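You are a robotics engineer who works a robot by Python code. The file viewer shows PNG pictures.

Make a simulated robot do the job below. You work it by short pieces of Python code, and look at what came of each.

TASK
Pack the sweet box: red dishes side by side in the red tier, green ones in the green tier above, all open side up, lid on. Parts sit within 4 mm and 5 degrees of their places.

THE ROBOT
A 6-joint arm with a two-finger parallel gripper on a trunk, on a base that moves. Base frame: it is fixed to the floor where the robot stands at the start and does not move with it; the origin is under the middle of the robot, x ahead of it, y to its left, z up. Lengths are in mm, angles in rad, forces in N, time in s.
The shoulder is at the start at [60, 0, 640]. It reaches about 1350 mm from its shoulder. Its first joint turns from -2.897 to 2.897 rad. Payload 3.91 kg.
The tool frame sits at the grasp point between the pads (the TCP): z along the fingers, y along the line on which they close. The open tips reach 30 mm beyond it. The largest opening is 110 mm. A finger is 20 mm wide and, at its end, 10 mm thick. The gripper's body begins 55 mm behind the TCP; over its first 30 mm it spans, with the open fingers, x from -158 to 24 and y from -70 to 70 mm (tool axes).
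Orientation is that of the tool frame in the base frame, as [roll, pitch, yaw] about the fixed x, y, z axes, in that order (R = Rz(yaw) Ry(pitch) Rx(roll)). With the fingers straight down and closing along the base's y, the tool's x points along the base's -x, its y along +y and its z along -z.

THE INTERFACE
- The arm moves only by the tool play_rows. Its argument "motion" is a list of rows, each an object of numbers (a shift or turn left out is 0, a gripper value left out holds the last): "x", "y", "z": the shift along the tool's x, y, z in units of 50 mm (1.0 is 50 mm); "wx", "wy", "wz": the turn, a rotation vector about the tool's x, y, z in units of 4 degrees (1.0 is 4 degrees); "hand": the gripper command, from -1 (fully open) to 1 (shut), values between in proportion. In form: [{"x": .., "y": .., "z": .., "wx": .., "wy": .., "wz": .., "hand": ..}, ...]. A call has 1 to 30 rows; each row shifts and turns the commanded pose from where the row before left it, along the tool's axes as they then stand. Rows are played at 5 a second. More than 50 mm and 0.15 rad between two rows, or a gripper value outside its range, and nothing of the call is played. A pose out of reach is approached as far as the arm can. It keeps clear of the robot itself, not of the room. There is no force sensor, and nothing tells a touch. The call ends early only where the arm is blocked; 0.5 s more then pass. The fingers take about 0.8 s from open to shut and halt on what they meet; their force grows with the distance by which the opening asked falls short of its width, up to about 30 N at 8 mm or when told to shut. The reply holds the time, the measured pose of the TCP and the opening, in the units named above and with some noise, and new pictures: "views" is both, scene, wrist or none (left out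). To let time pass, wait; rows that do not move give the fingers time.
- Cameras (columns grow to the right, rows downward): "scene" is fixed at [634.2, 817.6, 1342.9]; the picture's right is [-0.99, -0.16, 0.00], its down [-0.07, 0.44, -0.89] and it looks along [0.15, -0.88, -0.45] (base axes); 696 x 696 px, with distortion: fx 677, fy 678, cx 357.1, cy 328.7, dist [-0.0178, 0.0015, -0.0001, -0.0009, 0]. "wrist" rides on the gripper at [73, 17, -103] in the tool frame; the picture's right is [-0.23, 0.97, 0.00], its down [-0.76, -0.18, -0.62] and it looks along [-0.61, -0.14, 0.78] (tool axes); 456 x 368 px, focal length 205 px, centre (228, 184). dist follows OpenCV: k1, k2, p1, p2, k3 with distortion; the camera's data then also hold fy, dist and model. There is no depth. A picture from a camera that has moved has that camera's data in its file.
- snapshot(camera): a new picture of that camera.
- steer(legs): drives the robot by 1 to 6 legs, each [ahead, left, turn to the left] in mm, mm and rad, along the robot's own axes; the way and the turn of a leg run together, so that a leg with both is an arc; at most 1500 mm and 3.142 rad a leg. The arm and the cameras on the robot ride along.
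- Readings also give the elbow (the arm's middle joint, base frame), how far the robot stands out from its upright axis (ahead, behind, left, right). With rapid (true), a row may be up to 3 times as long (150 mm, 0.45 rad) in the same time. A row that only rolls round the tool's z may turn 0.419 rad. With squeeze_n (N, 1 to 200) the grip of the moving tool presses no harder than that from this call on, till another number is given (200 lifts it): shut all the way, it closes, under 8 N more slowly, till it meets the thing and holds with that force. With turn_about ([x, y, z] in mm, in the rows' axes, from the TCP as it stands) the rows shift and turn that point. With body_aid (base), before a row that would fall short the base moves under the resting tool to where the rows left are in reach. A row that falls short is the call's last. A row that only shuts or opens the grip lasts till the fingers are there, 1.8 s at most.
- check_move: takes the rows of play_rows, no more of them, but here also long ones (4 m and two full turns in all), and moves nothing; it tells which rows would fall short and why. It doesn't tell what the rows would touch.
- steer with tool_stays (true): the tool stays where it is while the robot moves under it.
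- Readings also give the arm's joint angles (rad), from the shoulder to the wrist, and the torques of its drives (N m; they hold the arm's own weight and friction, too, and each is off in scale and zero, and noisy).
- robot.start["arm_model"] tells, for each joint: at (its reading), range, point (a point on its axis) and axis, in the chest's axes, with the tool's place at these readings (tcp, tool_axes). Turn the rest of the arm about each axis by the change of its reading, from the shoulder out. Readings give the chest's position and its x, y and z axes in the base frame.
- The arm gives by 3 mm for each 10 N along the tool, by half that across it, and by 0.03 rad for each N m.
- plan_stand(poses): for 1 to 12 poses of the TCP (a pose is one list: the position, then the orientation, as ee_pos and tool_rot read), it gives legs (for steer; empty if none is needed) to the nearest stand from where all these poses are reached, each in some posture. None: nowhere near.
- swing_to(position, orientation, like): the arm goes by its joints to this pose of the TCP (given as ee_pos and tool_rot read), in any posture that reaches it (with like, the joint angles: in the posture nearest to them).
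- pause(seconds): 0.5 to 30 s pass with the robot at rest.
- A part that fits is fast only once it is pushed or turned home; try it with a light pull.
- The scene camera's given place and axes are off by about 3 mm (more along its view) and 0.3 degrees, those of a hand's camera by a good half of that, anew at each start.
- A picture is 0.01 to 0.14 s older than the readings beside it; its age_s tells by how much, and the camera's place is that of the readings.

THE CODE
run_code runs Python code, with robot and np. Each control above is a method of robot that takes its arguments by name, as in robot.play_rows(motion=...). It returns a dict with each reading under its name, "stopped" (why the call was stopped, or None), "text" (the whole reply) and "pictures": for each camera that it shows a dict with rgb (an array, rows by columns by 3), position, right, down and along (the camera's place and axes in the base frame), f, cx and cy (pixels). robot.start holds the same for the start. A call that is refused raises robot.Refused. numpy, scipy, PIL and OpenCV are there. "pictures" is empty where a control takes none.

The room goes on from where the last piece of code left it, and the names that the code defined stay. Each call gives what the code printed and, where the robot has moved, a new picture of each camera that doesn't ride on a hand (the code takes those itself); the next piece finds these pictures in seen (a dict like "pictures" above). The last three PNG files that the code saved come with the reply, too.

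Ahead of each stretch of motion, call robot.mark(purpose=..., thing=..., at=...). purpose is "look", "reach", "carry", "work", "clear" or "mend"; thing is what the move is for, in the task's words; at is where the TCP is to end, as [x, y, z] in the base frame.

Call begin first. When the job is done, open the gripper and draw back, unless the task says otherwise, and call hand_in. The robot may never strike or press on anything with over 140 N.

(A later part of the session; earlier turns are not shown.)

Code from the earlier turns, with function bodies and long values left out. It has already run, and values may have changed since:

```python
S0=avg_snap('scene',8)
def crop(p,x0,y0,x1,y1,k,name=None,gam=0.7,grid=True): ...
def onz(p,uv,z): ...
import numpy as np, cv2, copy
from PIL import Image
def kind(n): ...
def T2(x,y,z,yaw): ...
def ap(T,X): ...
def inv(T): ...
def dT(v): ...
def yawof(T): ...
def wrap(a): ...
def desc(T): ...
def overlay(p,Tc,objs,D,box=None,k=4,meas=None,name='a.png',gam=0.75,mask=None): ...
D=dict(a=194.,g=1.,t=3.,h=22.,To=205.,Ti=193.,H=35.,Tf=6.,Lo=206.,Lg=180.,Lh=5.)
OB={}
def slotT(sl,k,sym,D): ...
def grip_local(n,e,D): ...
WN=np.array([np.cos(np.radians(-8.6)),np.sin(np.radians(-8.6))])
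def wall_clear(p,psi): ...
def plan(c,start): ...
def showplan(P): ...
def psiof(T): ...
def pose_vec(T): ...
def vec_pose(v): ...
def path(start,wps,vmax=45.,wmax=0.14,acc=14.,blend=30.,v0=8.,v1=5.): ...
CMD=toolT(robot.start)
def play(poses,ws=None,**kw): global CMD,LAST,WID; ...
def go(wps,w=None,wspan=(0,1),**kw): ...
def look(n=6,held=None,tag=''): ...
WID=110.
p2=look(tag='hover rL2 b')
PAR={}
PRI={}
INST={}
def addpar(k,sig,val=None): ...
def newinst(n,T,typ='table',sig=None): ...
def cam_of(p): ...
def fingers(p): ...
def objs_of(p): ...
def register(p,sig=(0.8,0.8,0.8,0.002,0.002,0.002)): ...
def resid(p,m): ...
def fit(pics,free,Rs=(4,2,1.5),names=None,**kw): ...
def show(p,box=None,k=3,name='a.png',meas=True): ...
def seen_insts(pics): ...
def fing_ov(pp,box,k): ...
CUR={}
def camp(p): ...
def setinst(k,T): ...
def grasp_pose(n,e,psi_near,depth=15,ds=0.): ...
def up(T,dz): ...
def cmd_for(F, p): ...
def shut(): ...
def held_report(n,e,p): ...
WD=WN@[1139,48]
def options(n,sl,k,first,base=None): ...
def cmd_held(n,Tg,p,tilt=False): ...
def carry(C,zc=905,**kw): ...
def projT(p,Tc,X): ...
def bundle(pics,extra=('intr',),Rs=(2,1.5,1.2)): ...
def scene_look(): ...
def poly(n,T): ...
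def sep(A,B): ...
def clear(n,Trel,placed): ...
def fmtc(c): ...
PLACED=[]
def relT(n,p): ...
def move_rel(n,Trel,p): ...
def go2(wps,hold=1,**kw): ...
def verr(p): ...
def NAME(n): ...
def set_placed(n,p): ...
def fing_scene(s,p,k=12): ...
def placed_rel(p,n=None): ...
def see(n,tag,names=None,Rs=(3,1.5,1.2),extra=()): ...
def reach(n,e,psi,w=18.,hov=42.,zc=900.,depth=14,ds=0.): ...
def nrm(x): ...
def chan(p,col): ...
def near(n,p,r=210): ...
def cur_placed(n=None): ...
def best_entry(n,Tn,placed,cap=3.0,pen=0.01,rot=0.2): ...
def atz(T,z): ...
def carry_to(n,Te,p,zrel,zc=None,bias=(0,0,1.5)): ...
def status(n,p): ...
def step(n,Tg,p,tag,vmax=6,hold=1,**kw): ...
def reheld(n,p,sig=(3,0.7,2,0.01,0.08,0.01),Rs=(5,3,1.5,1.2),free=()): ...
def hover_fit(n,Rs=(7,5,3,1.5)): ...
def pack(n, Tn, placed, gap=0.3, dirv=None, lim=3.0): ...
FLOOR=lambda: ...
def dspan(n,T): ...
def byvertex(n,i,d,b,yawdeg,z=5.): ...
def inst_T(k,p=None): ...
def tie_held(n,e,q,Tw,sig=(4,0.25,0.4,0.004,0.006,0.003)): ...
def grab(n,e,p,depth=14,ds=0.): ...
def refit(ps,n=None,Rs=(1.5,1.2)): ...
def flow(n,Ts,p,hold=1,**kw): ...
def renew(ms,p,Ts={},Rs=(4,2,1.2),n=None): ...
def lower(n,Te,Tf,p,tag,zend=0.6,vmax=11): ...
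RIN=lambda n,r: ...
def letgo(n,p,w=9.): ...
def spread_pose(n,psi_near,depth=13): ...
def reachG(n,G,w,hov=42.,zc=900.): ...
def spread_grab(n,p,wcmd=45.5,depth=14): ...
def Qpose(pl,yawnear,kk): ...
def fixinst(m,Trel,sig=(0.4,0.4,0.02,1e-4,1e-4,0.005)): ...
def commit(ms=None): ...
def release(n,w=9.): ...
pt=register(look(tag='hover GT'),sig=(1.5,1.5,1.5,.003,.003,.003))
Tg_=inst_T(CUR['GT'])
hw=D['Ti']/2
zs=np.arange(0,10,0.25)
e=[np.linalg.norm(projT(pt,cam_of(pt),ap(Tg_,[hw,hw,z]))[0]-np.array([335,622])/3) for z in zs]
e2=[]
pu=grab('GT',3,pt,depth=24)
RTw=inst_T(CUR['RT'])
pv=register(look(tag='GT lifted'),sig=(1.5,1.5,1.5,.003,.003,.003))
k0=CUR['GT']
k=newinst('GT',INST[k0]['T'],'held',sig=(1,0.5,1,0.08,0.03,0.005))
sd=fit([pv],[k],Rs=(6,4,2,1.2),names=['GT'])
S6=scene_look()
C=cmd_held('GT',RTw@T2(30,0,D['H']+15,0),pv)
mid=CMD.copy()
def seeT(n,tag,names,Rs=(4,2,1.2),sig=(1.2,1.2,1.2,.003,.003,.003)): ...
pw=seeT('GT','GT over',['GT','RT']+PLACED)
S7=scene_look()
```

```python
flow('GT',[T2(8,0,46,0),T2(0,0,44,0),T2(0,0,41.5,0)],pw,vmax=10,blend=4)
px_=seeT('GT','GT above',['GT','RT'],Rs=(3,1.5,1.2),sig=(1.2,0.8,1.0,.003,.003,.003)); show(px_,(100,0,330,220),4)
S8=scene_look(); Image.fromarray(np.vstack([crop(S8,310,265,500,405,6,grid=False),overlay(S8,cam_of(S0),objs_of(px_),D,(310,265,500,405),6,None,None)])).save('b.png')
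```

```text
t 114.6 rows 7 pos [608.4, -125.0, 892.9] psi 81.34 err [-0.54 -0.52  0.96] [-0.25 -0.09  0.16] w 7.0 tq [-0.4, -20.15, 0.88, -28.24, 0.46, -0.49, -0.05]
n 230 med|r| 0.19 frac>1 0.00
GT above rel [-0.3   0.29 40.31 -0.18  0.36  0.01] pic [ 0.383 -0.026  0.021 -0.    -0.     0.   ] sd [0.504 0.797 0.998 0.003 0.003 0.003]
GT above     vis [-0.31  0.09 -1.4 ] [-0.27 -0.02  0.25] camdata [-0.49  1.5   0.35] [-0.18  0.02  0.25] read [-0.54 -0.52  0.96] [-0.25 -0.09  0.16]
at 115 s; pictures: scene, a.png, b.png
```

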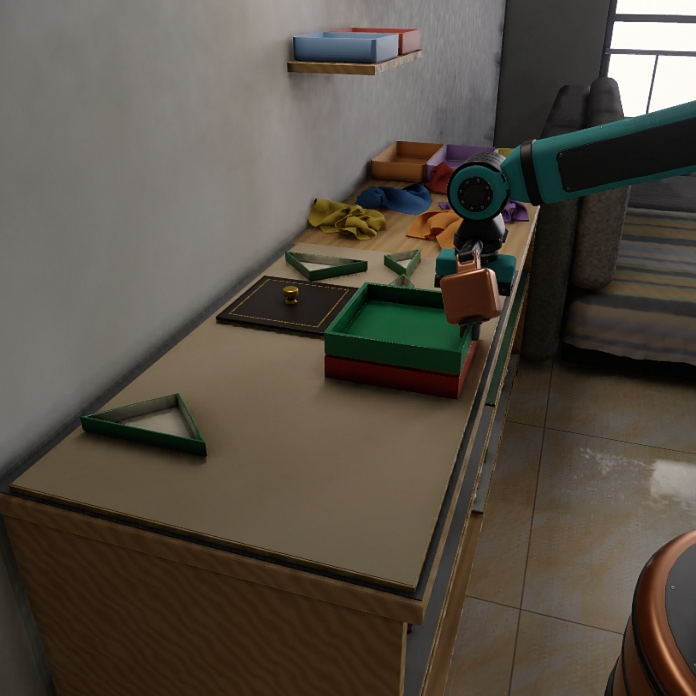

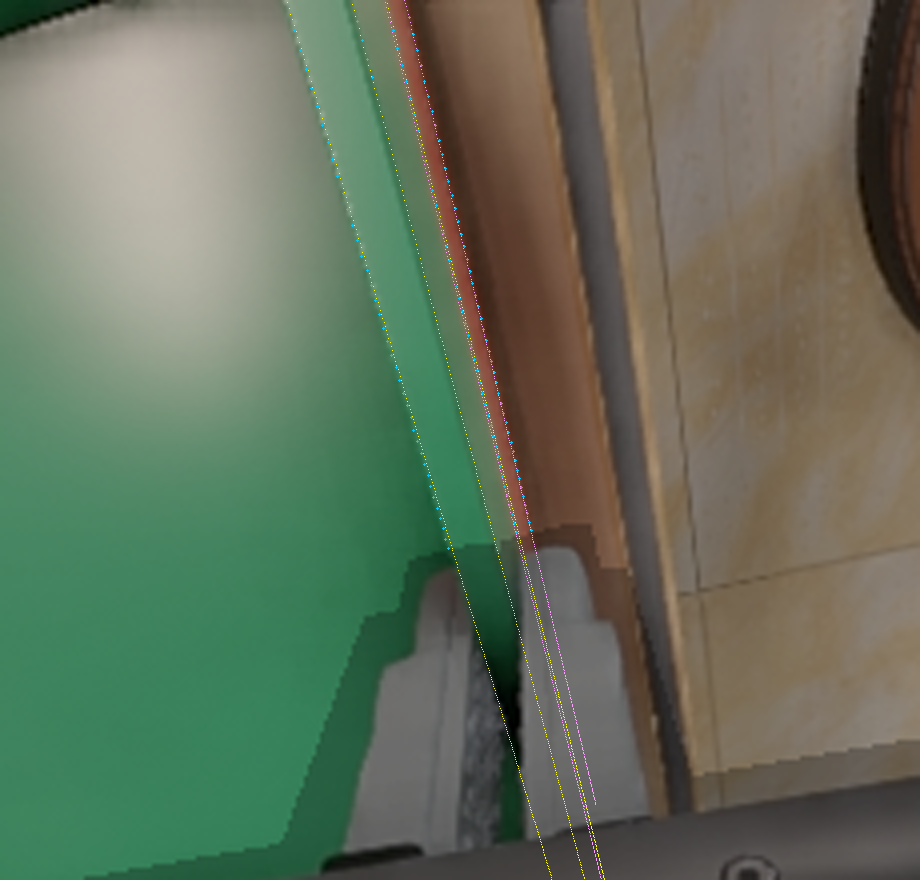

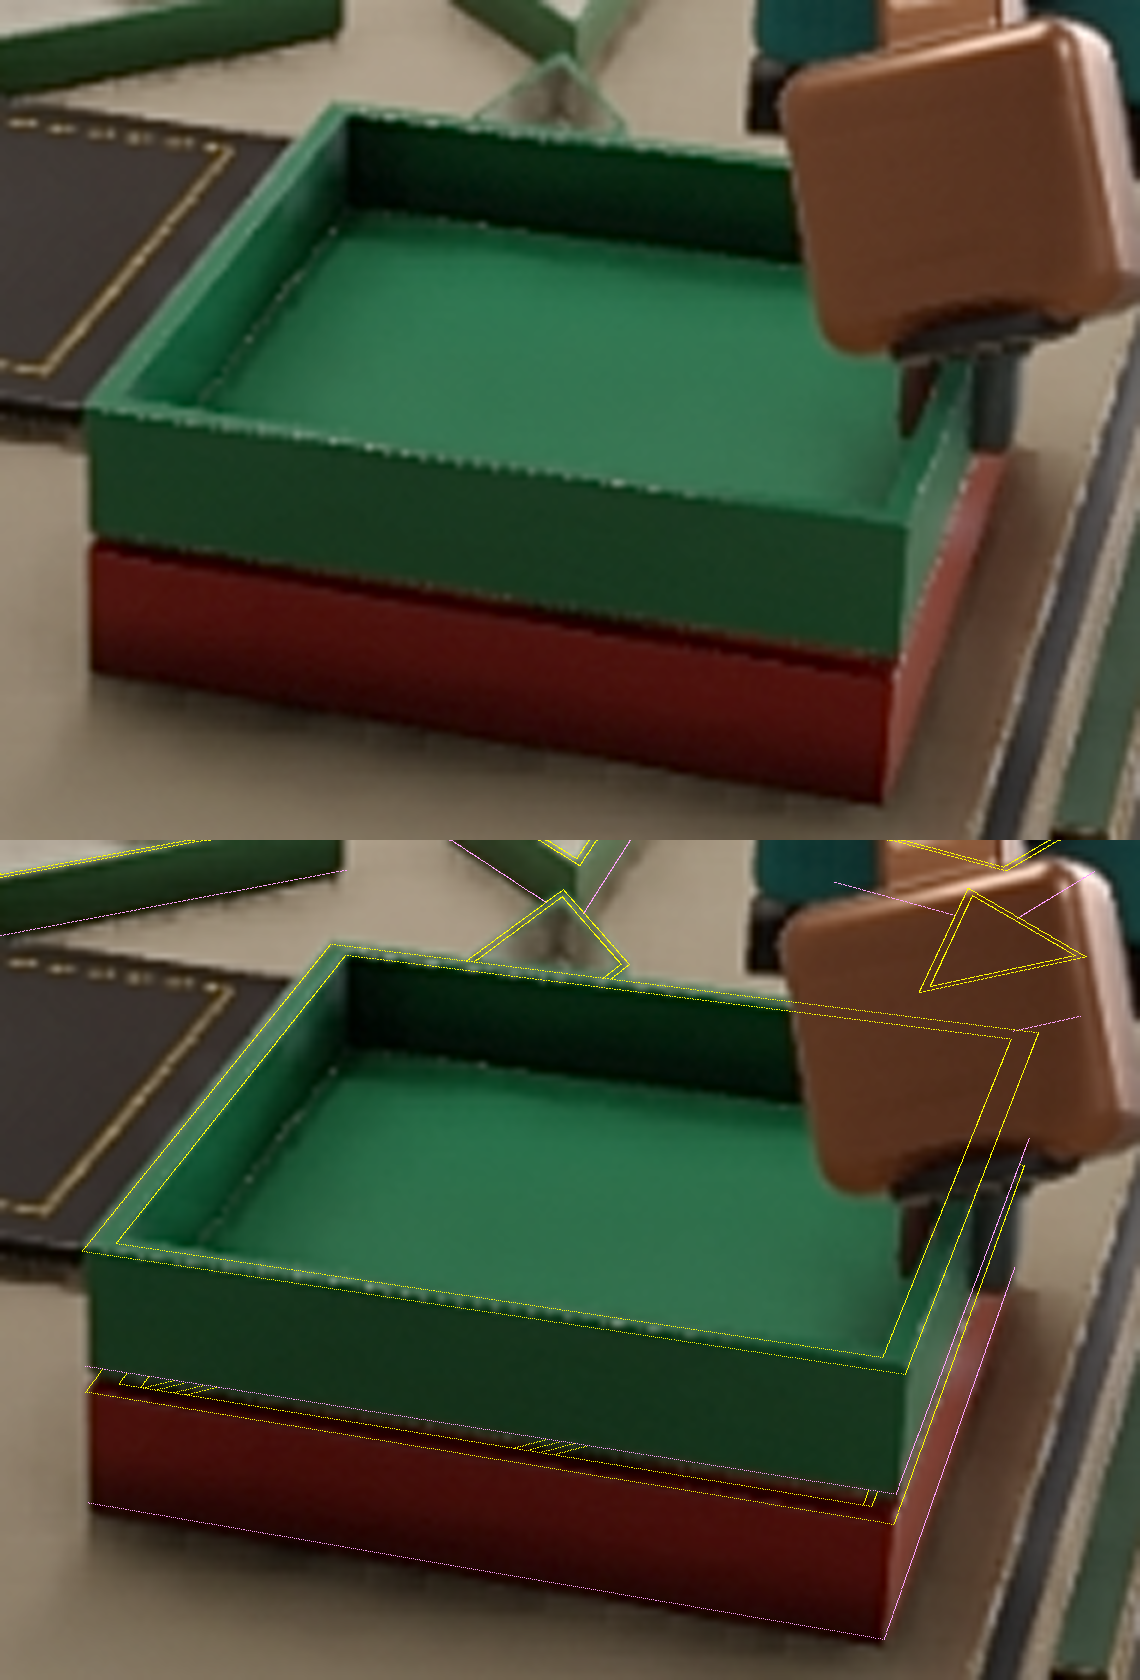

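```python
C=move_rel('GT',T2(0,0.1,34.8,0),px_); print((C[:3,3]-CMD[:3,3]).round(2))
go2([C],vmax=3,acc=1,v0=2,v1=1.5)
py_=seeT('GT','GT seated',['GT','RT'],Rs=(3,1.5,1.2),sig=(1.2,0.8,1.0,.003,.003,.003))
S9=scene_look(); Image.fromarray(np.vstack([crop(S8,310,315,500,405,7,grid=False),crop(S9,310,315,500,405,7,grid=False)])).save('b.png')
```

```text
[ 0.22 -0.53 -5.51]
t 115.6 rows 4 pos [608.9, -124.9, 887.6] psi 81.68 err [-0.26  0.11  1.17] [-0.08  0.09 -0.16] w 7.0 tq [-0.32, -19.1, 0.99, -28.23, 0.38, -0.89, -0.09]
n 237 med|r| 0.19 frac>1 0.00
GT seated rel [ 0.3   0.11 37.61  0.14 -0.   -0.16] pic [-0.183  0.012 -0.024  0.    -0.    -0.   ] sd [0.34  0.796 0.997 0.003 0.003 0.003]
GT seated    vis [-0.31 -0.27  0.78] [-0.12  0.1  -0.13] camdata [0.06 1.1  2.58] [-0.01  0.13 -0.13] read [-0.26  0.11  1.17] [-0.08  0.09 -0.16]
at 116 s; pictures: scene, b.png
```

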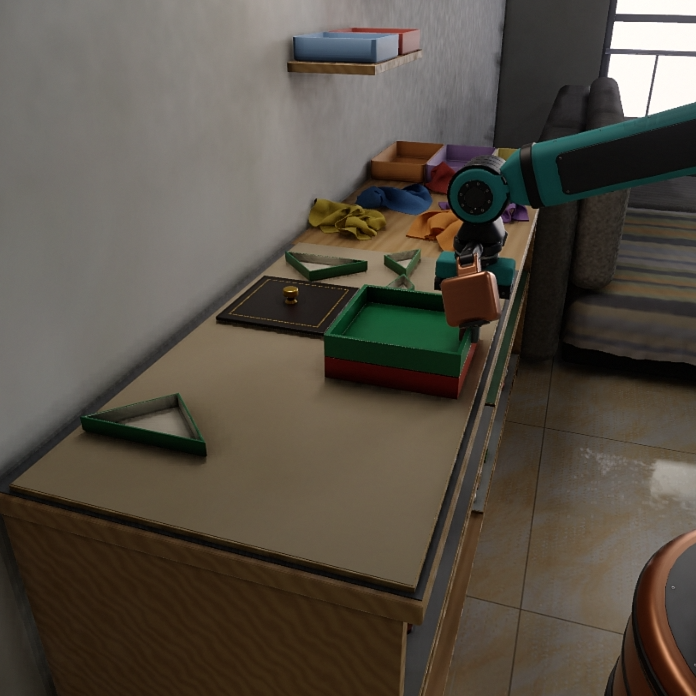

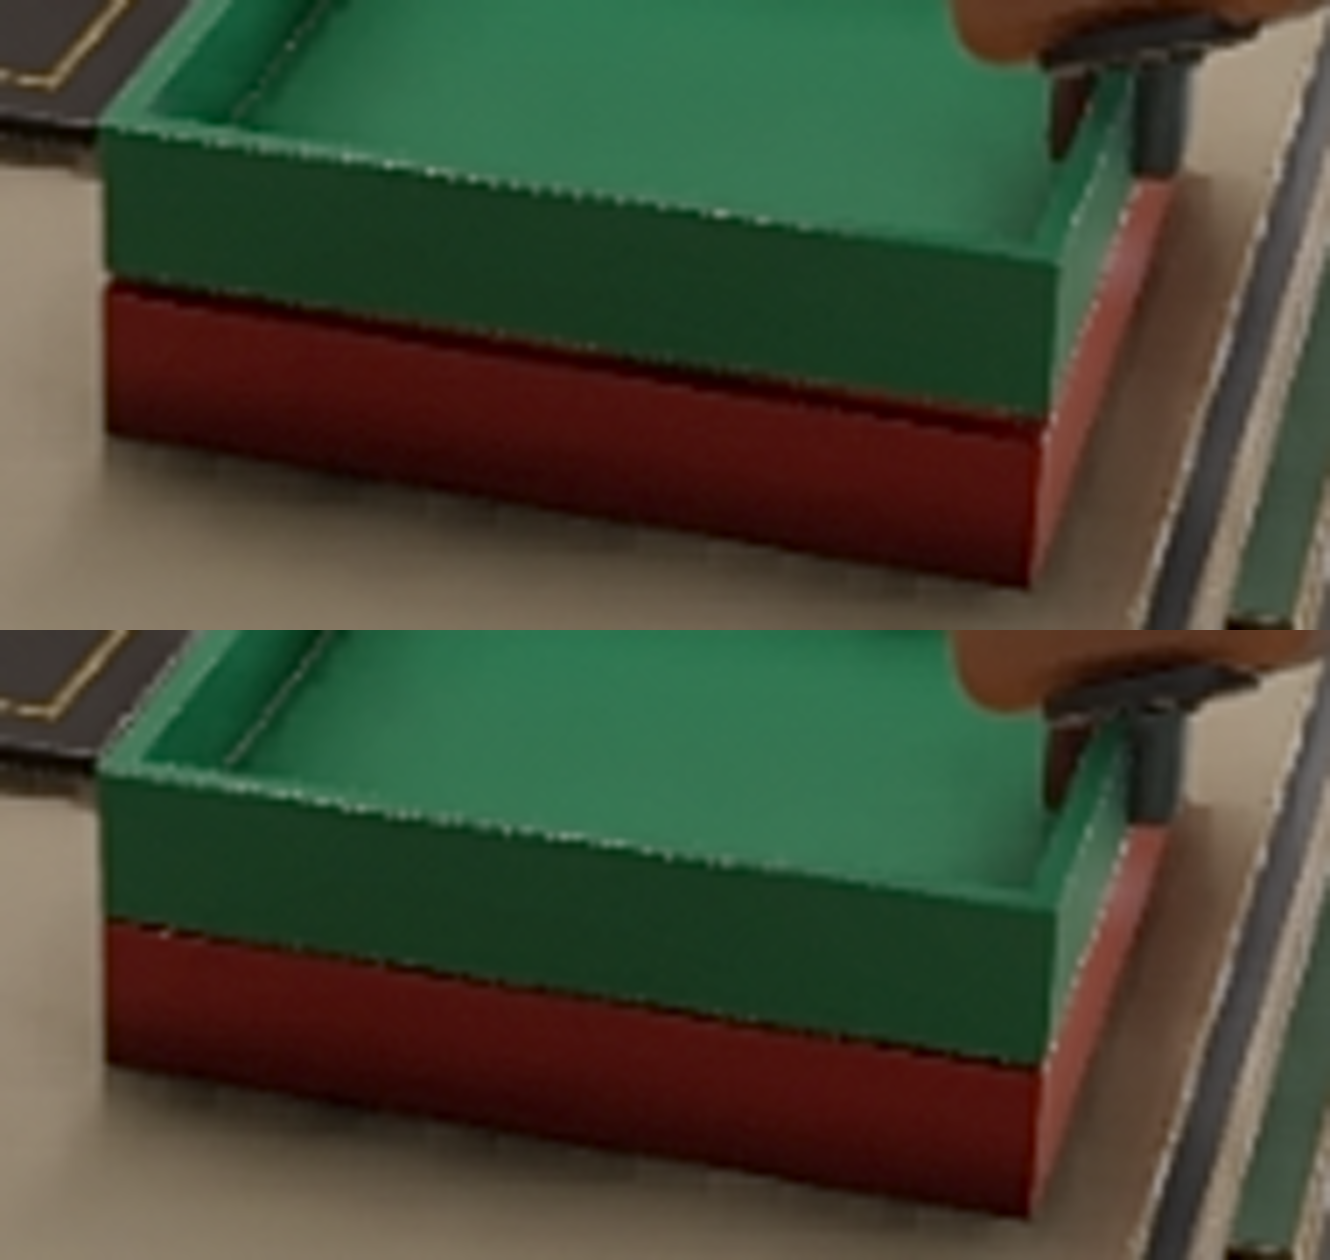

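```python
C=up(CMD,-1.0); play([C])
robot.mark(purpose='clear',thing='green tier',at=up(CMD,45)[:3,3].round().tolist())
play([CMD,CMD],[10.,17.])
S10=scene_look(); Image.fromarray(np.vstack([crop(S9,310,315,500,405,7,grid=False),crop(S10,310,315,500,405,7,grid=False)])).save('b.png')
RPL=list(PLACED)
k=newinst('GT',RTw@T2(0,0,35.5,0),'free',sig=[2,2,2,0.002,0.002,0.02])
for n,kk in CUR.items():
    if INST[kk]['typ']!='held': OB[n]=inst_T(kk)
def options(n,sl,k,first):
    K=kind(n); res=[]
    for sym in {'Q':[0,1,2,3],'P':[0,2]}.get(K,[0]):
        Ts=OB['GT']@slotT(sl,k,sym,D)
        es={'L1':[1,2] if first else [1],'L2':[1,2] if first else [2],'M':[1],'P':[(3-1-sym)%4],'Sa':[0],'Sb':[2],'Q':[0,1]}[sl]
        for e in es:
            g,al=grip_local(n,e,D)
            if K=='Q': g=g*0
            for fl in(0,1):
                p0=ap(OB[n],[*g,0])[0]; p1=ap(Ts,[*g,0])[0]
                a0=wrap(yawof(OB[n])+al+fl*np.pi); a1=wrap(yawof(Ts)+al+fl*np.pi)
                if max(abs(a0-np.arctan2(p0[1],p0[0]-60)),abs(a1-np.arctan2(p1[1],p1[0]-60)))>2.85: continue
                if wall_clear(p0,a0)<40: continue
                res.append(dict(n=n,sl=sl,sym=sym,e=e,fl=fl,p0=p0,p1=p1,a0=a0,a1=a1,wc=wall_clear(p0,a0)))
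    return res
PG=plan('g',(CMD[:3,3],psiof(CMD)))
for k in range(4):
    q=[p for p in PG if p[1]==k]
    if q: showplan(q[0])
```

```text
t 115.8 rows 1 pos [608.9, -124.9, 887.5] psi 81.68 err [-0.26  0.11  2.07] [-0.08  0.09 -0.16] w 7.0 tq [0.08, -18.57, 0.71, -27.63, 0.28, -1.03, -0.05]
t 116.8 rows 2 pos [609.5, -123.2, 885.6] psi 81.68 err [0.34 1.81 0.17] [-0.08 -0.1   0.11] w 16.9 tq [-0.52, -18.4, 0.66, -25.2, 0.43, 0.01, -0.05]
cost 182.7 k 0
   gL1 L1 sym 0 e 1 fl 1 [982.  97.] 127 -> [ 731. -177.] -54 wall 81
   gL2 L2 sym 0 e 2 fl 1 [ 893. -440.] 37 -> [ 678. -105.] -54 wall 41
   gM M sym 0 e 1 fl 0 [ 729. -523.] -98 -> [762. -99.] -54 wall 249
   gP P sym 0 e 2 fl 0 [ 723. -354.] -110 -> [ 752. -171.] -99 wall 278
   gS2 Sa sym 0 e 0 fl 1 [ 661. -306.] -88 -> [683. -70.] -144 wall 343
   gS1 Sb sym 0 e 2 fl 0 [ 588. -396.] -144 -> [ 726. -128.] -144 wall 376
   gQ Q sym 0 e 0 fl 1 [ 608. -523.] -119 -> [713. -93.] -144 wall 363
cost 184.8 k 1
   gL1 L1 sym 0 e 1 fl 1 [982.  97.] 127 -> [ 744. -115.] 36 wall 81
   gL2 L2 sym 0 e 2 fl 1 [ 893. -440.] 37 -> [ 671. -168.] 36 wall 41
   gM M sym 0 e 1 fl 0 [ 729. -523.] -98 -> [665. -84.] 36 wall 249
   gP P sym 2 e 0 fl 0 [ 764. -370.] 70 -> [737. -94.] -9 wall 232
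   gS1 Sb sym 0 e 2 fl 1 [ 588. -396.] 36 -> [ 695. -121.] 126 wall 349
   gS2 Sa sym 0 e 0 fl 0 [ 661. -306.] 92 -> [ 637. -163.] 126 wall 346
   gQ Q sym 3 e 0 fl 0 [ 608. -523.] 61 -> [ 659. -133.] 36 wall 360
cost 171.3 k 2
   gL2 L2 sym 0 e 2 fl 1 [ 893. -440.] 37 -> [ 735. -175.] 126 wall 41
   gL1 L1 sym 0 e 1 fl 1 [982.  97.] 127 -> [ 681. -102.] 126 wall 81
   gM M sym 0 e 1 fl 1 [ 729. -523.] 82 -> [ 650. -181.] -54 wall 249
   gS1 Sa sym 0 e 0 fl 0 [ 583. -424.] -54 -> [ 730. -209.] -144 wall 350
   gP P sym 2 e 0 fl 1 [ 764. -370.] -110 -> [ 661. -109.] -99 wall 235
   gS2 Sb sym 0 e 2 fl 1 [ 642. -327.] -178 -> [ 687. -152.] -144 wall 329
   gQ Q sym 2 e 0 fl 1 [ 608. -523.] -119 -> [ 699. -187.] -144 wall 363
cost 220.9 k 3
   gL1 L1 sym 0 e 1 fl 1 [982.  97.] 127 -> [ 669. -165.] -144 wall 81
   gL2 L2 sym 0 e 2 fl 0 [ 893. -440.] -143 -> [ 741. -112.] 36 wall 68
   gM M sym 0 e 1 fl 1 [ 729. -523.] 82 -> [ 748. -196.] 36 wall 249
   gP P sym 0 e 2 fl 1 [ 723. -354.] 70 -> [ 675. -186.] -9 wall 274
   gS1 Sa sym 0 e 0 fl 0 [ 583. -424.] -54 -> [ 776. -117.] -54 wall 350
   gS2 Sb sym 0 e 2 fl 0 [ 642. -327.] 2 -> [ 718. -159.] 126 wall 276
   gQ Q sym 1 e 0 fl 0 [ 608. -523.] 61 -> [ 754. -147.] 36 wall 360
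at 117 s; pictures: scene, b.png
```

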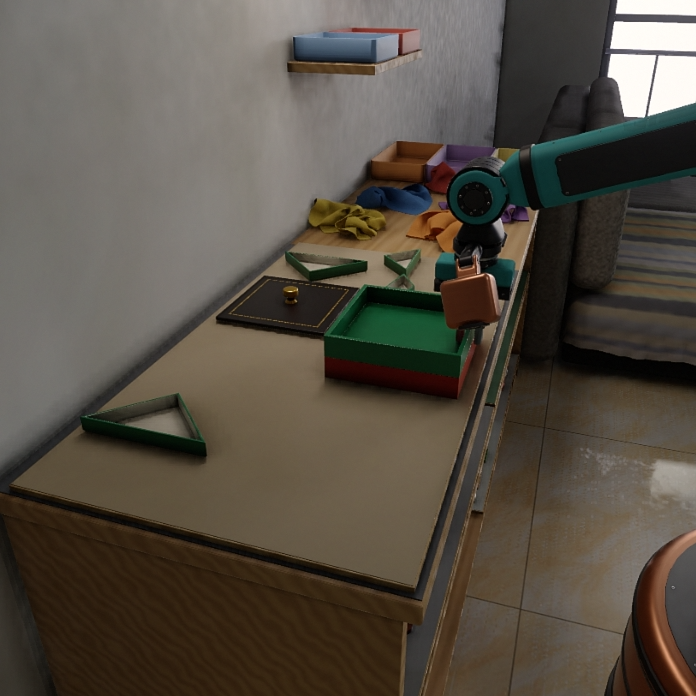

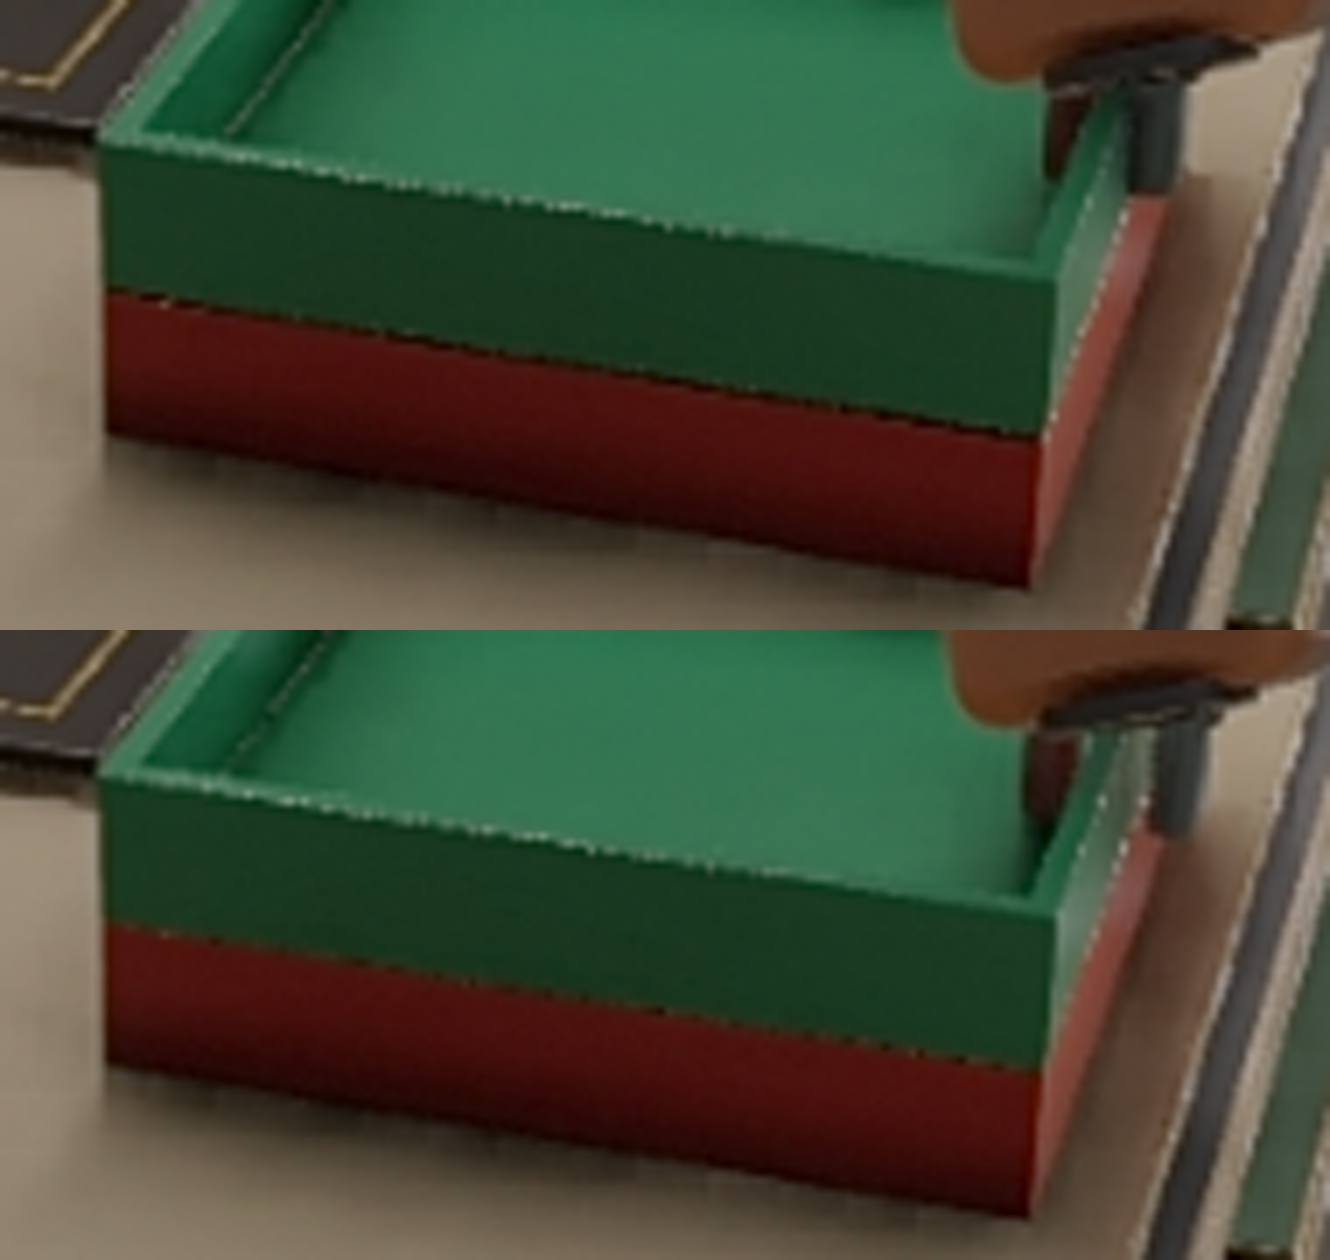

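```python
q=camp(p2); X=onz(q,np.array([(1252,5),(1366,135)])/3,805); print('back edge vs wall plane',WD-X[:,:2]@WN)
TIER='GT'; PLACED=[]; KG=2; addpar('floorGT',[1.0],[0.3])
for m in RPL: CUR.pop(m)
def reachG(n,G,w,hov=42.,zc=925.):
    H=up(G,hov); A=CMD.copy(); zc=max(zc,H[2,3]+4)
    robot.mark(purpose='reach',thing=NAME(n),at=G[:3,3].round().tolist())
    d=H[:2,3]-A[:2,3]; L=np.linalg.norm(d)
    # stay high until past the box, then slope down
    ss=np.linspace(0,1,60); Ti=inv(inst_T(CUR['GT'])); ins=[np.abs(ap(Ti,[*(A[:2,3]+d*s),0])[0][:2]).max()<102+45 for s in ss]
    f=max([s for s,i in zip(ss,ins) if i]+[0.3]); va,vh=pose_vec(atz(A,zc)),pose_vec(H); wps=[vec_pose(va)]
    if f<0.8: v=va+(vh-va)*f; v[2]=zc; wps.append(vec_pose(v)); wps.append(up(H,10))
    else: wps.append(atz(H,zc))
    ps=path(CMD,wps+[H],blend=22); f=np.clip(np.array([(q[2,3]>zc-14 or i>5)*(i-2)/(len(ps)-5) for i,q in enumerate(ps)]),0,1)
    return play(ps,list(WID+(w-WID)*f))
G=grasp_pose('gL2',2,np.radians(37),14); print(pose_vec(G),wall_clear(G[:3,3],psiof(G)))
if (WD-X[:,:2]@WN).max()<12:
    reachG('gL2',G,18,zc=935); pz=hover_fit('gL2'); verr(pz); show(pz)
```

```text
back edge vs wall plane [ 1.037 -0.475]
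[ 893.209 -439.978  847.817    0.637    0.       0.      -0.   ] 40.85317589958868
t 120.7 rows 14 pos [893.5, -440.2, 889.9] psi 36.76 err [ 0.29 -0.22  0.08] [0.24 0.12 0.09] w 16.9 tq [-0.6, -44.29, 0.96, -25.52, 0.44, -0.17, 0.01]
n 298 med|r| 0.25 frac>1 0.08
n 288 med|r| 0.14 frac>1 0.03
gL2 moved by [ 0.85  0.29  0.   -0.04] pic [ 0.013 -0.016  1.029 -0.    -0.001  0.   ]
hover gL2    vis [-0.87 -1.36 -0.46] [0.32 0.16 0.06] camdata [ 0.23 -0.5   0.29] [0.42 0.2  0.07] read [ 0.29 -0.22  0.08] [0.24 0.12 0.09]
at 121 s; pictures: scene, a.png
```

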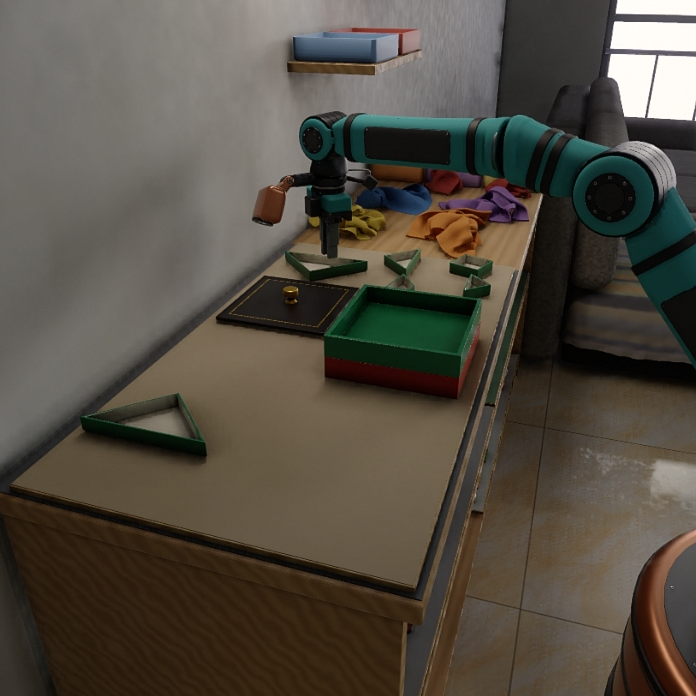

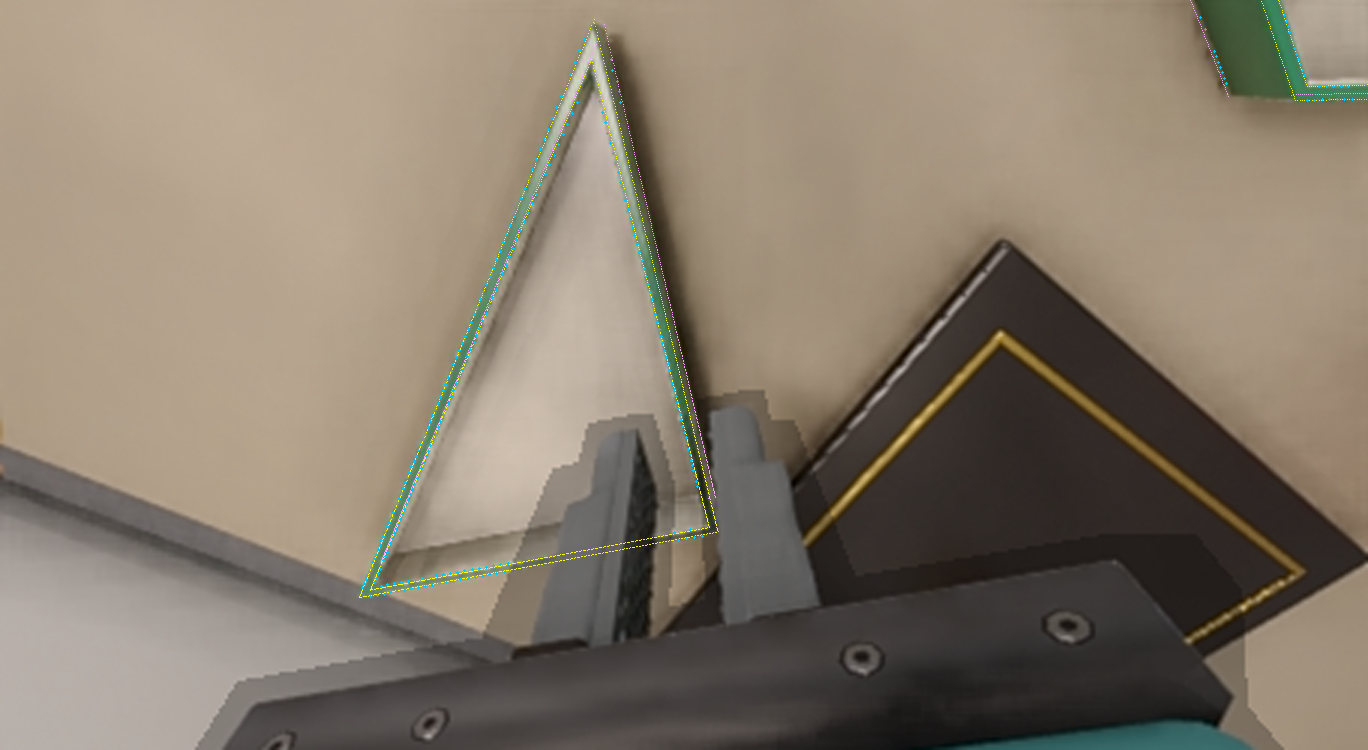

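```python
def carry_to(n,Te,p,zrel,zc=None,bias=(0,0,0.),blend=30):
    Tg=inst_T(CUR[TIER])@atz(Te,zrel); Hf=inv(fingers(p))@inst_T(p['inst'][n],p); F=Tg@inv(Hf)
    v=pose_vec(F); v[4:]=0; v[3]=v[3]; Tl=vec_pose(v)@Hf; v[:3]+=Tg[:3,3]-Tl[:3,3]-np.array(bias); C=vec_pose(v)
    robot.mark(purpose='carry',thing=NAME(n),at=up(C,D['Tf']-zrel)[:3,3].round().tolist())
    zc=max(zc or 0,C[2,3]+14); A=CMD.copy()
    ps=path(CMD,[atz(A,zc),atz(C,zc),C],blend=blend,v1=3,acc=13)
    # check the way against the box
    top=inst_T(CUR['GT'])[2,3]+D['H']; box=poly('GT',inst_T(CUR['GT'])); worst=99
    for a,b in zip([A]+ps[:-4],ps[:-3]):
        for s in(0.33,0.66,1):
            T=vec_pose(pose_vec(a)*(1-s)+pose_vec(b)*s)@Hf
            if sep(poly(n,T),box)<10 and np.linalg.norm(T[:2,3]-Tg[:2,3])>8: worst=min(worst,T[2,3]-top)
    print('lowest over the box',round(worst,1)); assert worst>6
    return play(ps+[C])
p_a=grab('gL2',2,pz,depth=14)
Tn=slotT('L2',KG,0,D); print(desc(Tn),fmtc(clear('gL2',Tn,{})))
Te=Tn.copy(); Te[0,3]-=3.5
carry_to('gL2',Te,p_a,D['H']+6,zc=938,bias=(0.5,-0.3,0))
p_b=register(look(tag='gL2 hover'),sig=(0.8,0.8,0.8,.002,.002,.002)); 
sd=fit([p_b],[p_b['key'],CUR['GT']],Rs=(5,3,1.5,1.2),names=['GT','gL2']); print(PAR[p_b['key']],desc(inv(RTw)@inst_T(CUR['GT']))); status('gL2',p_b); verr(p_b)
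Image.fromarray(np.vstack([show(p_a,name=None),show(p_b,name=None)])).save('a.png')
```

```text
shift [  1.7   1.7 -41.5] -0.4
t 122.6 rows 7 pos [894.2, -435.9, 848.9] psi 36.24 err [-0.76  2.42  0.63] [0.08 0.17 0.12] w 2.1 tq [-0.01, -44.44, 0.74, -25.72, 0.37, -0.22, -0.07]
no neighbours need at least one array to concatenate
n 231 med|r| 0.25 frac>1 0.00
[-0.497  0.318  0.167 -0.    -0.     0.   ]
rim point in finger frame [ 1.92  0.32 14.75] depth 15.2 wall yaw 0.01 tilt [ 0.02 -0.02]
gL2 shut     vis [-0.28  1.94 -1.86] [0.15 0.22 0.21] camdata [ 0.85  2.78 -0.09] [0.25 0.23 0.18] read [-0.76  2.42  0.63] [0.08 0.17 0.12]
[63.76 -0.    5.   90.    0.    0.  ] {'+x': 1.03, '+y': 2.24, '-y': 2.24}
lowest over the box 23.6
t 126.5 rows 18 pos [730.5, -171.3, 921.7] psi 126.37 err [0.56 1.14 1.33] [-0.07  0.02 -0.03] w 2.1 tq [-0.1, -26.92, 0.98, -25.69, 0.46, -0.04, -0.07]
n 563 med|r| 0.21 frac>1 0.01
[ 0.082 -0.142 -0.061  0.001 -0.001 -0.   ] [-0.64  0.8  35.88  0.34  0.04  0.06]
gL2 [59.76  0.35 37.86 89.56  0.03 -0.02] {'+x': 4.32, '+y': 2.13, '-y': 2.36}
gL2 hover    vis [-0.39  1.48 -0.04] [-0.1  -0.04  0.04] camdata [-1.31  2.75  1.79] [ 0.   -0.06  0.1 ] read [0.56 1.14 1.33] [-0.07  0.02 -0.03]
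at 126 s; pictures: scene, a.png
```

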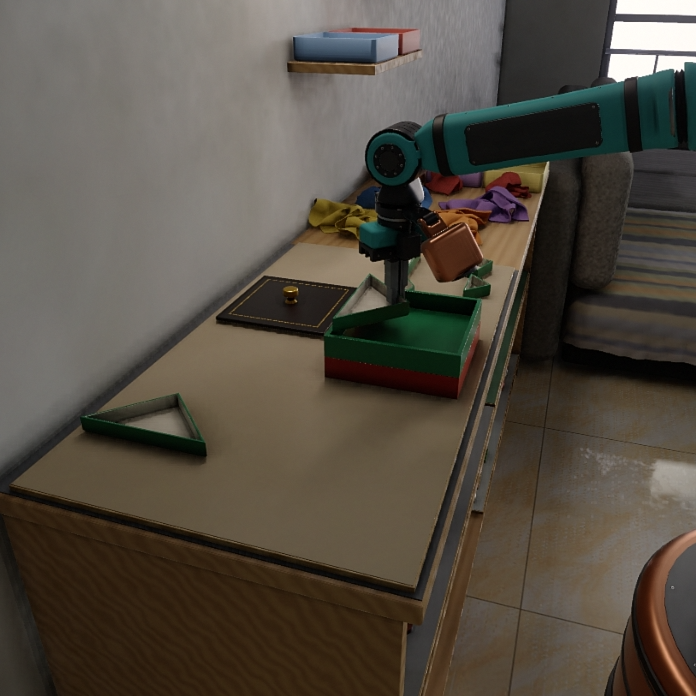

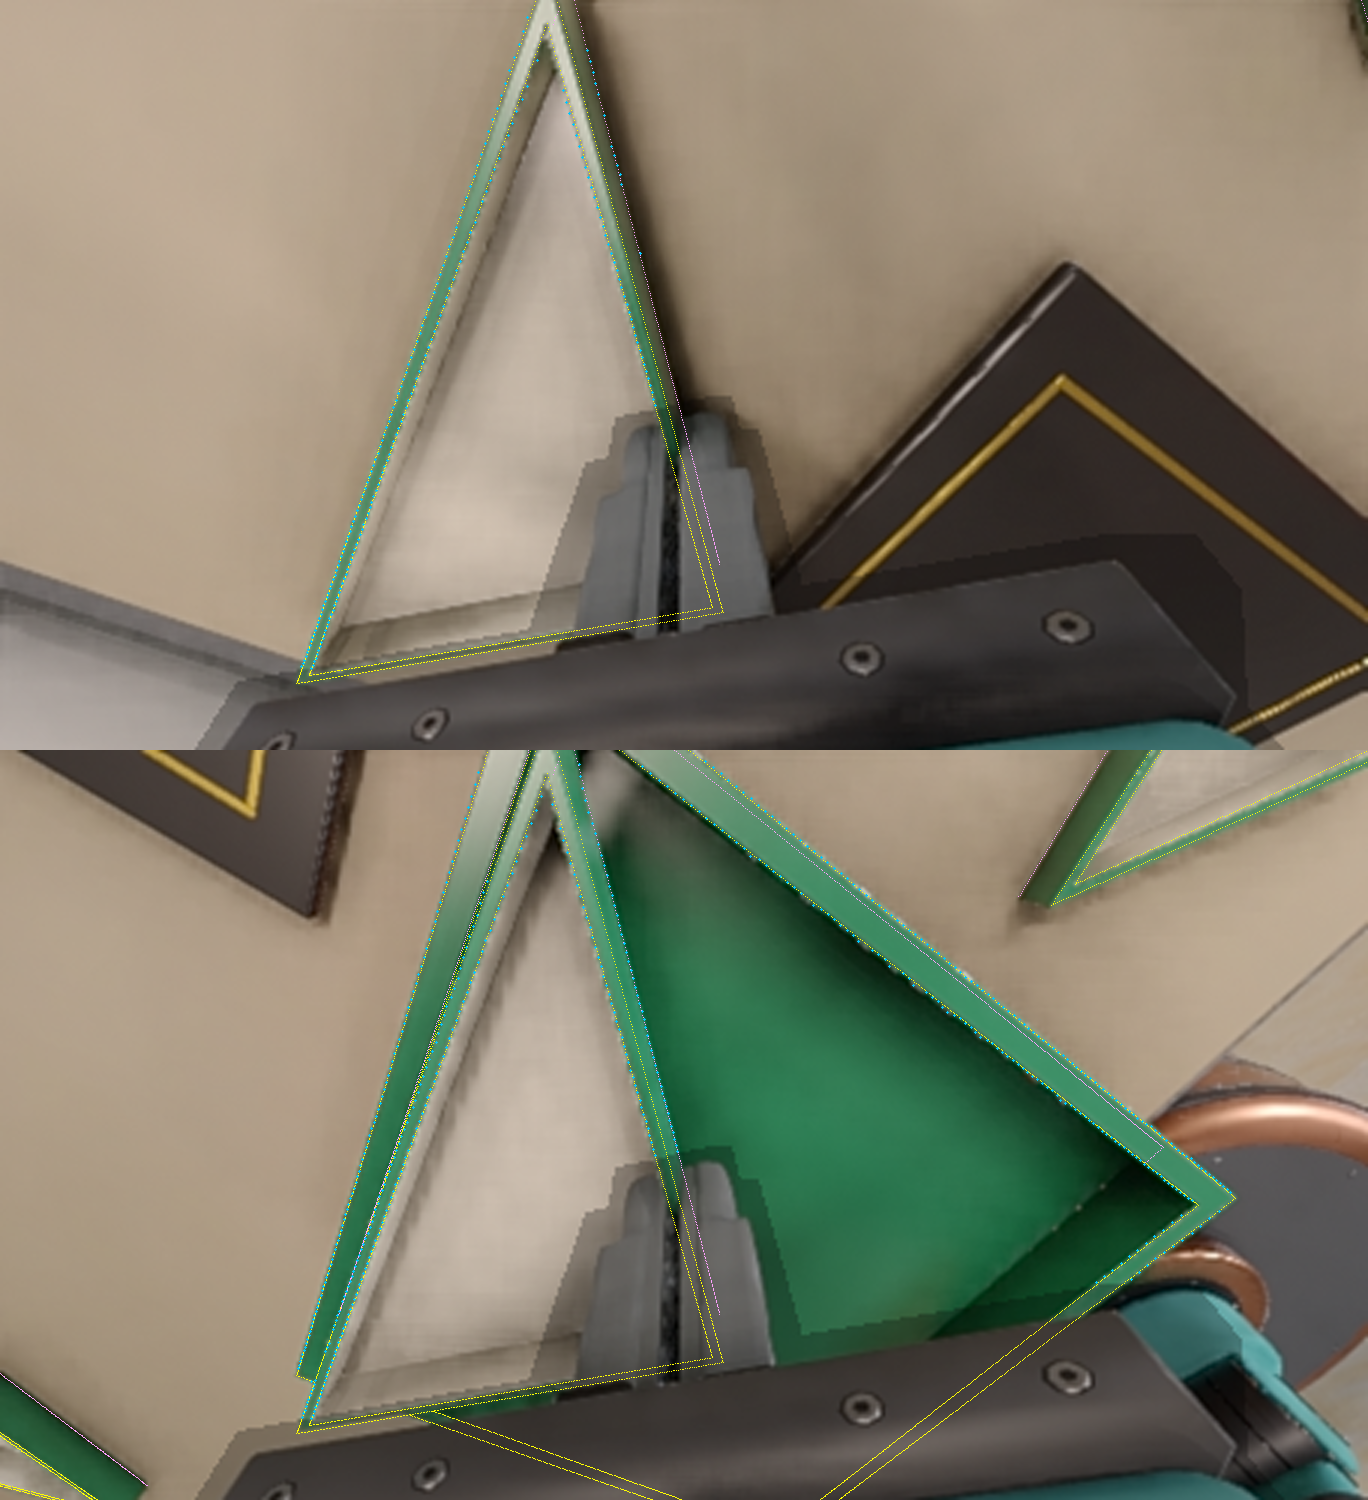

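```python
PAR['floorGT'][0]=0.4; PRI['floorGT']=(np.array([0.4]),np.array([0.7]))
kG=CUR['GT']; setinst(kG,inst_T(kG)); PRI[kG]=(np.zeros(6),np.array([1,1,1,.002,.002,.005]))
p_c=lower('gL2',T2(60.2,0,5,np.pi/2),T2(64.1,-0.3,5,np.pi/2),p_b,'gL2 down',zend=0.9); show(p_c);
```

```text
t 128.0 rows 7 pos [731.7, -172.6, 890.7] psi 126.77 err [-2.6   1.41  1.89] [-0.1  -0.07 -0.01] w 2.1 tq [-0.51, -26.5, 0.78, -24.93, 0.38, -0.03, -0.08]
n 682 med|r| 0.18 frac>1 0.01
gL2 down rel [62.98 -0.41  6.16 89.99  0.08  0.01] {'+x': 1.8, '+y': 2.66, '-y': 1.82} pic [ 0.051  0.12  -0.225  0.     0.     0.001] sd [0.172 0.077 0.351]
gL2 down     vis [-1.48  1.55 -0.13] [-0.11 -0.06  0.1 ] camdata [-2.38  2.55  1.86] [-0.09 -0.06  0.11] read [-2.6   1.41  1.89] [-0.1  -0.07 -0.01]
at 128 s; pictures: scene, a.png
```

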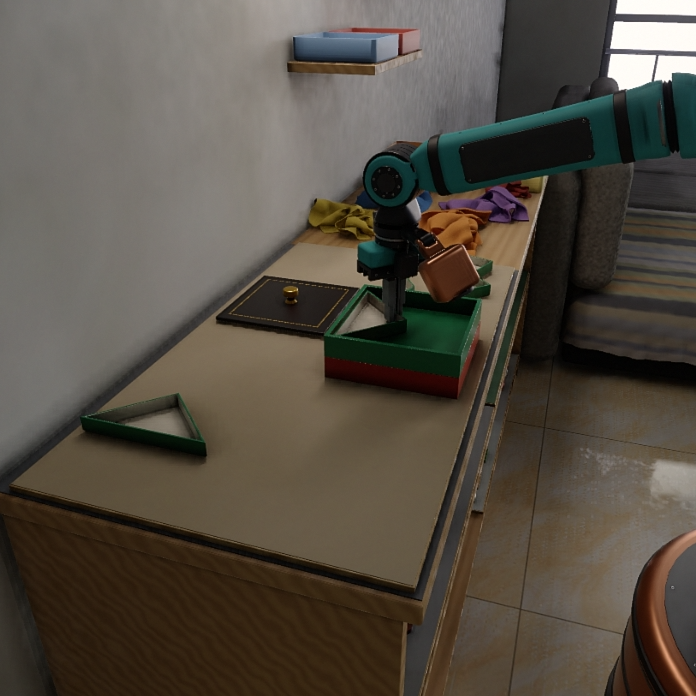

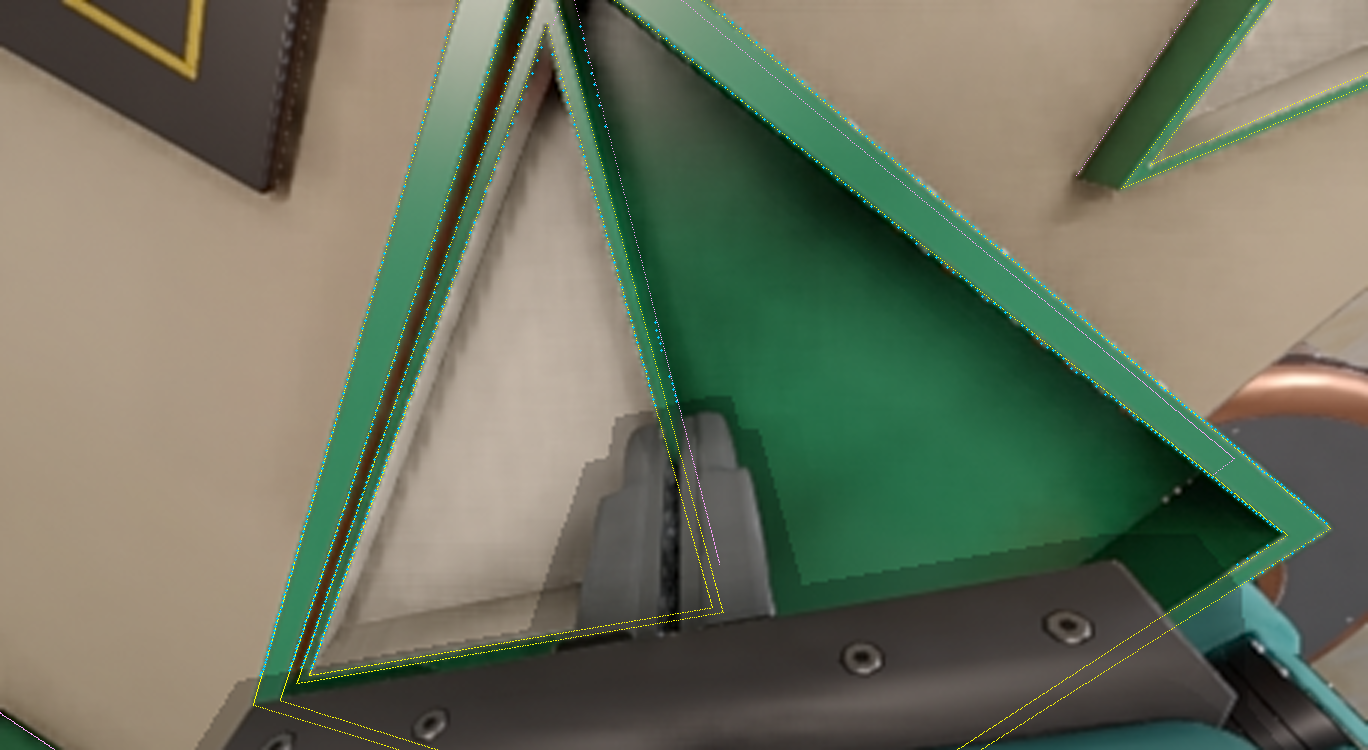

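```python
def tweak(n,Tg,p):
    C=move_rel(n,Tg,p); play([C,C]); q=see(n,n+' set',Rs=(2.5,1.5,1.2)); return q
p_d=tweak('gL2',T2(64.2,-0.3,6.0,np.pi/2),p_c)
p_e=letgo('gL2',p_d); show(p_e);
```

```text
t 128.6 rows 2 pos [733.6, -172.2, 889.9] psi 126.71 err [-1.93  1.88  1.26] [-0.17 -0.13  0.08] w 2.1 tq [-0.45, -24.97, 0.91, -24.92, 0.42, -0.82, -0.16]
n 564 med|r| 0.30 frac>1 0.01
gL2 set rel [64.33 -0.54  6.4  89.96  0.05 -0.08] {'+x': 0.39, '+y': 2.8, '-y': 1.68} pic [-0.673  0.132 -0.332  0.    -0.     0.   ] sd [0.173 0.078 0.36 ]
t 129.7 rows 2 pos [734.3, -173.1, 888.6] psi 126.71 err [-1.23  0.98 -0.04] [-0.17 -0.13  0.08] w 8.7 tq [0.11, -27.19, 1.09, -24.92, 0.42, 0.01, -0.07]
n 412 med|r| 0.21 frac>1 0.04
n 129 med|r| 0.14 frac>1 0.04
n 546 med|r| 0.18 frac>1 0.01
gL2 free [64.85 -0.84  5.44 89.82 -0.04 -0.06] moved [ 0.52 -0.3 ] {'+x': -0.36, '+y': 3.18, '-y': 1.31}
at 130 s; pictures: scene, a.png
```

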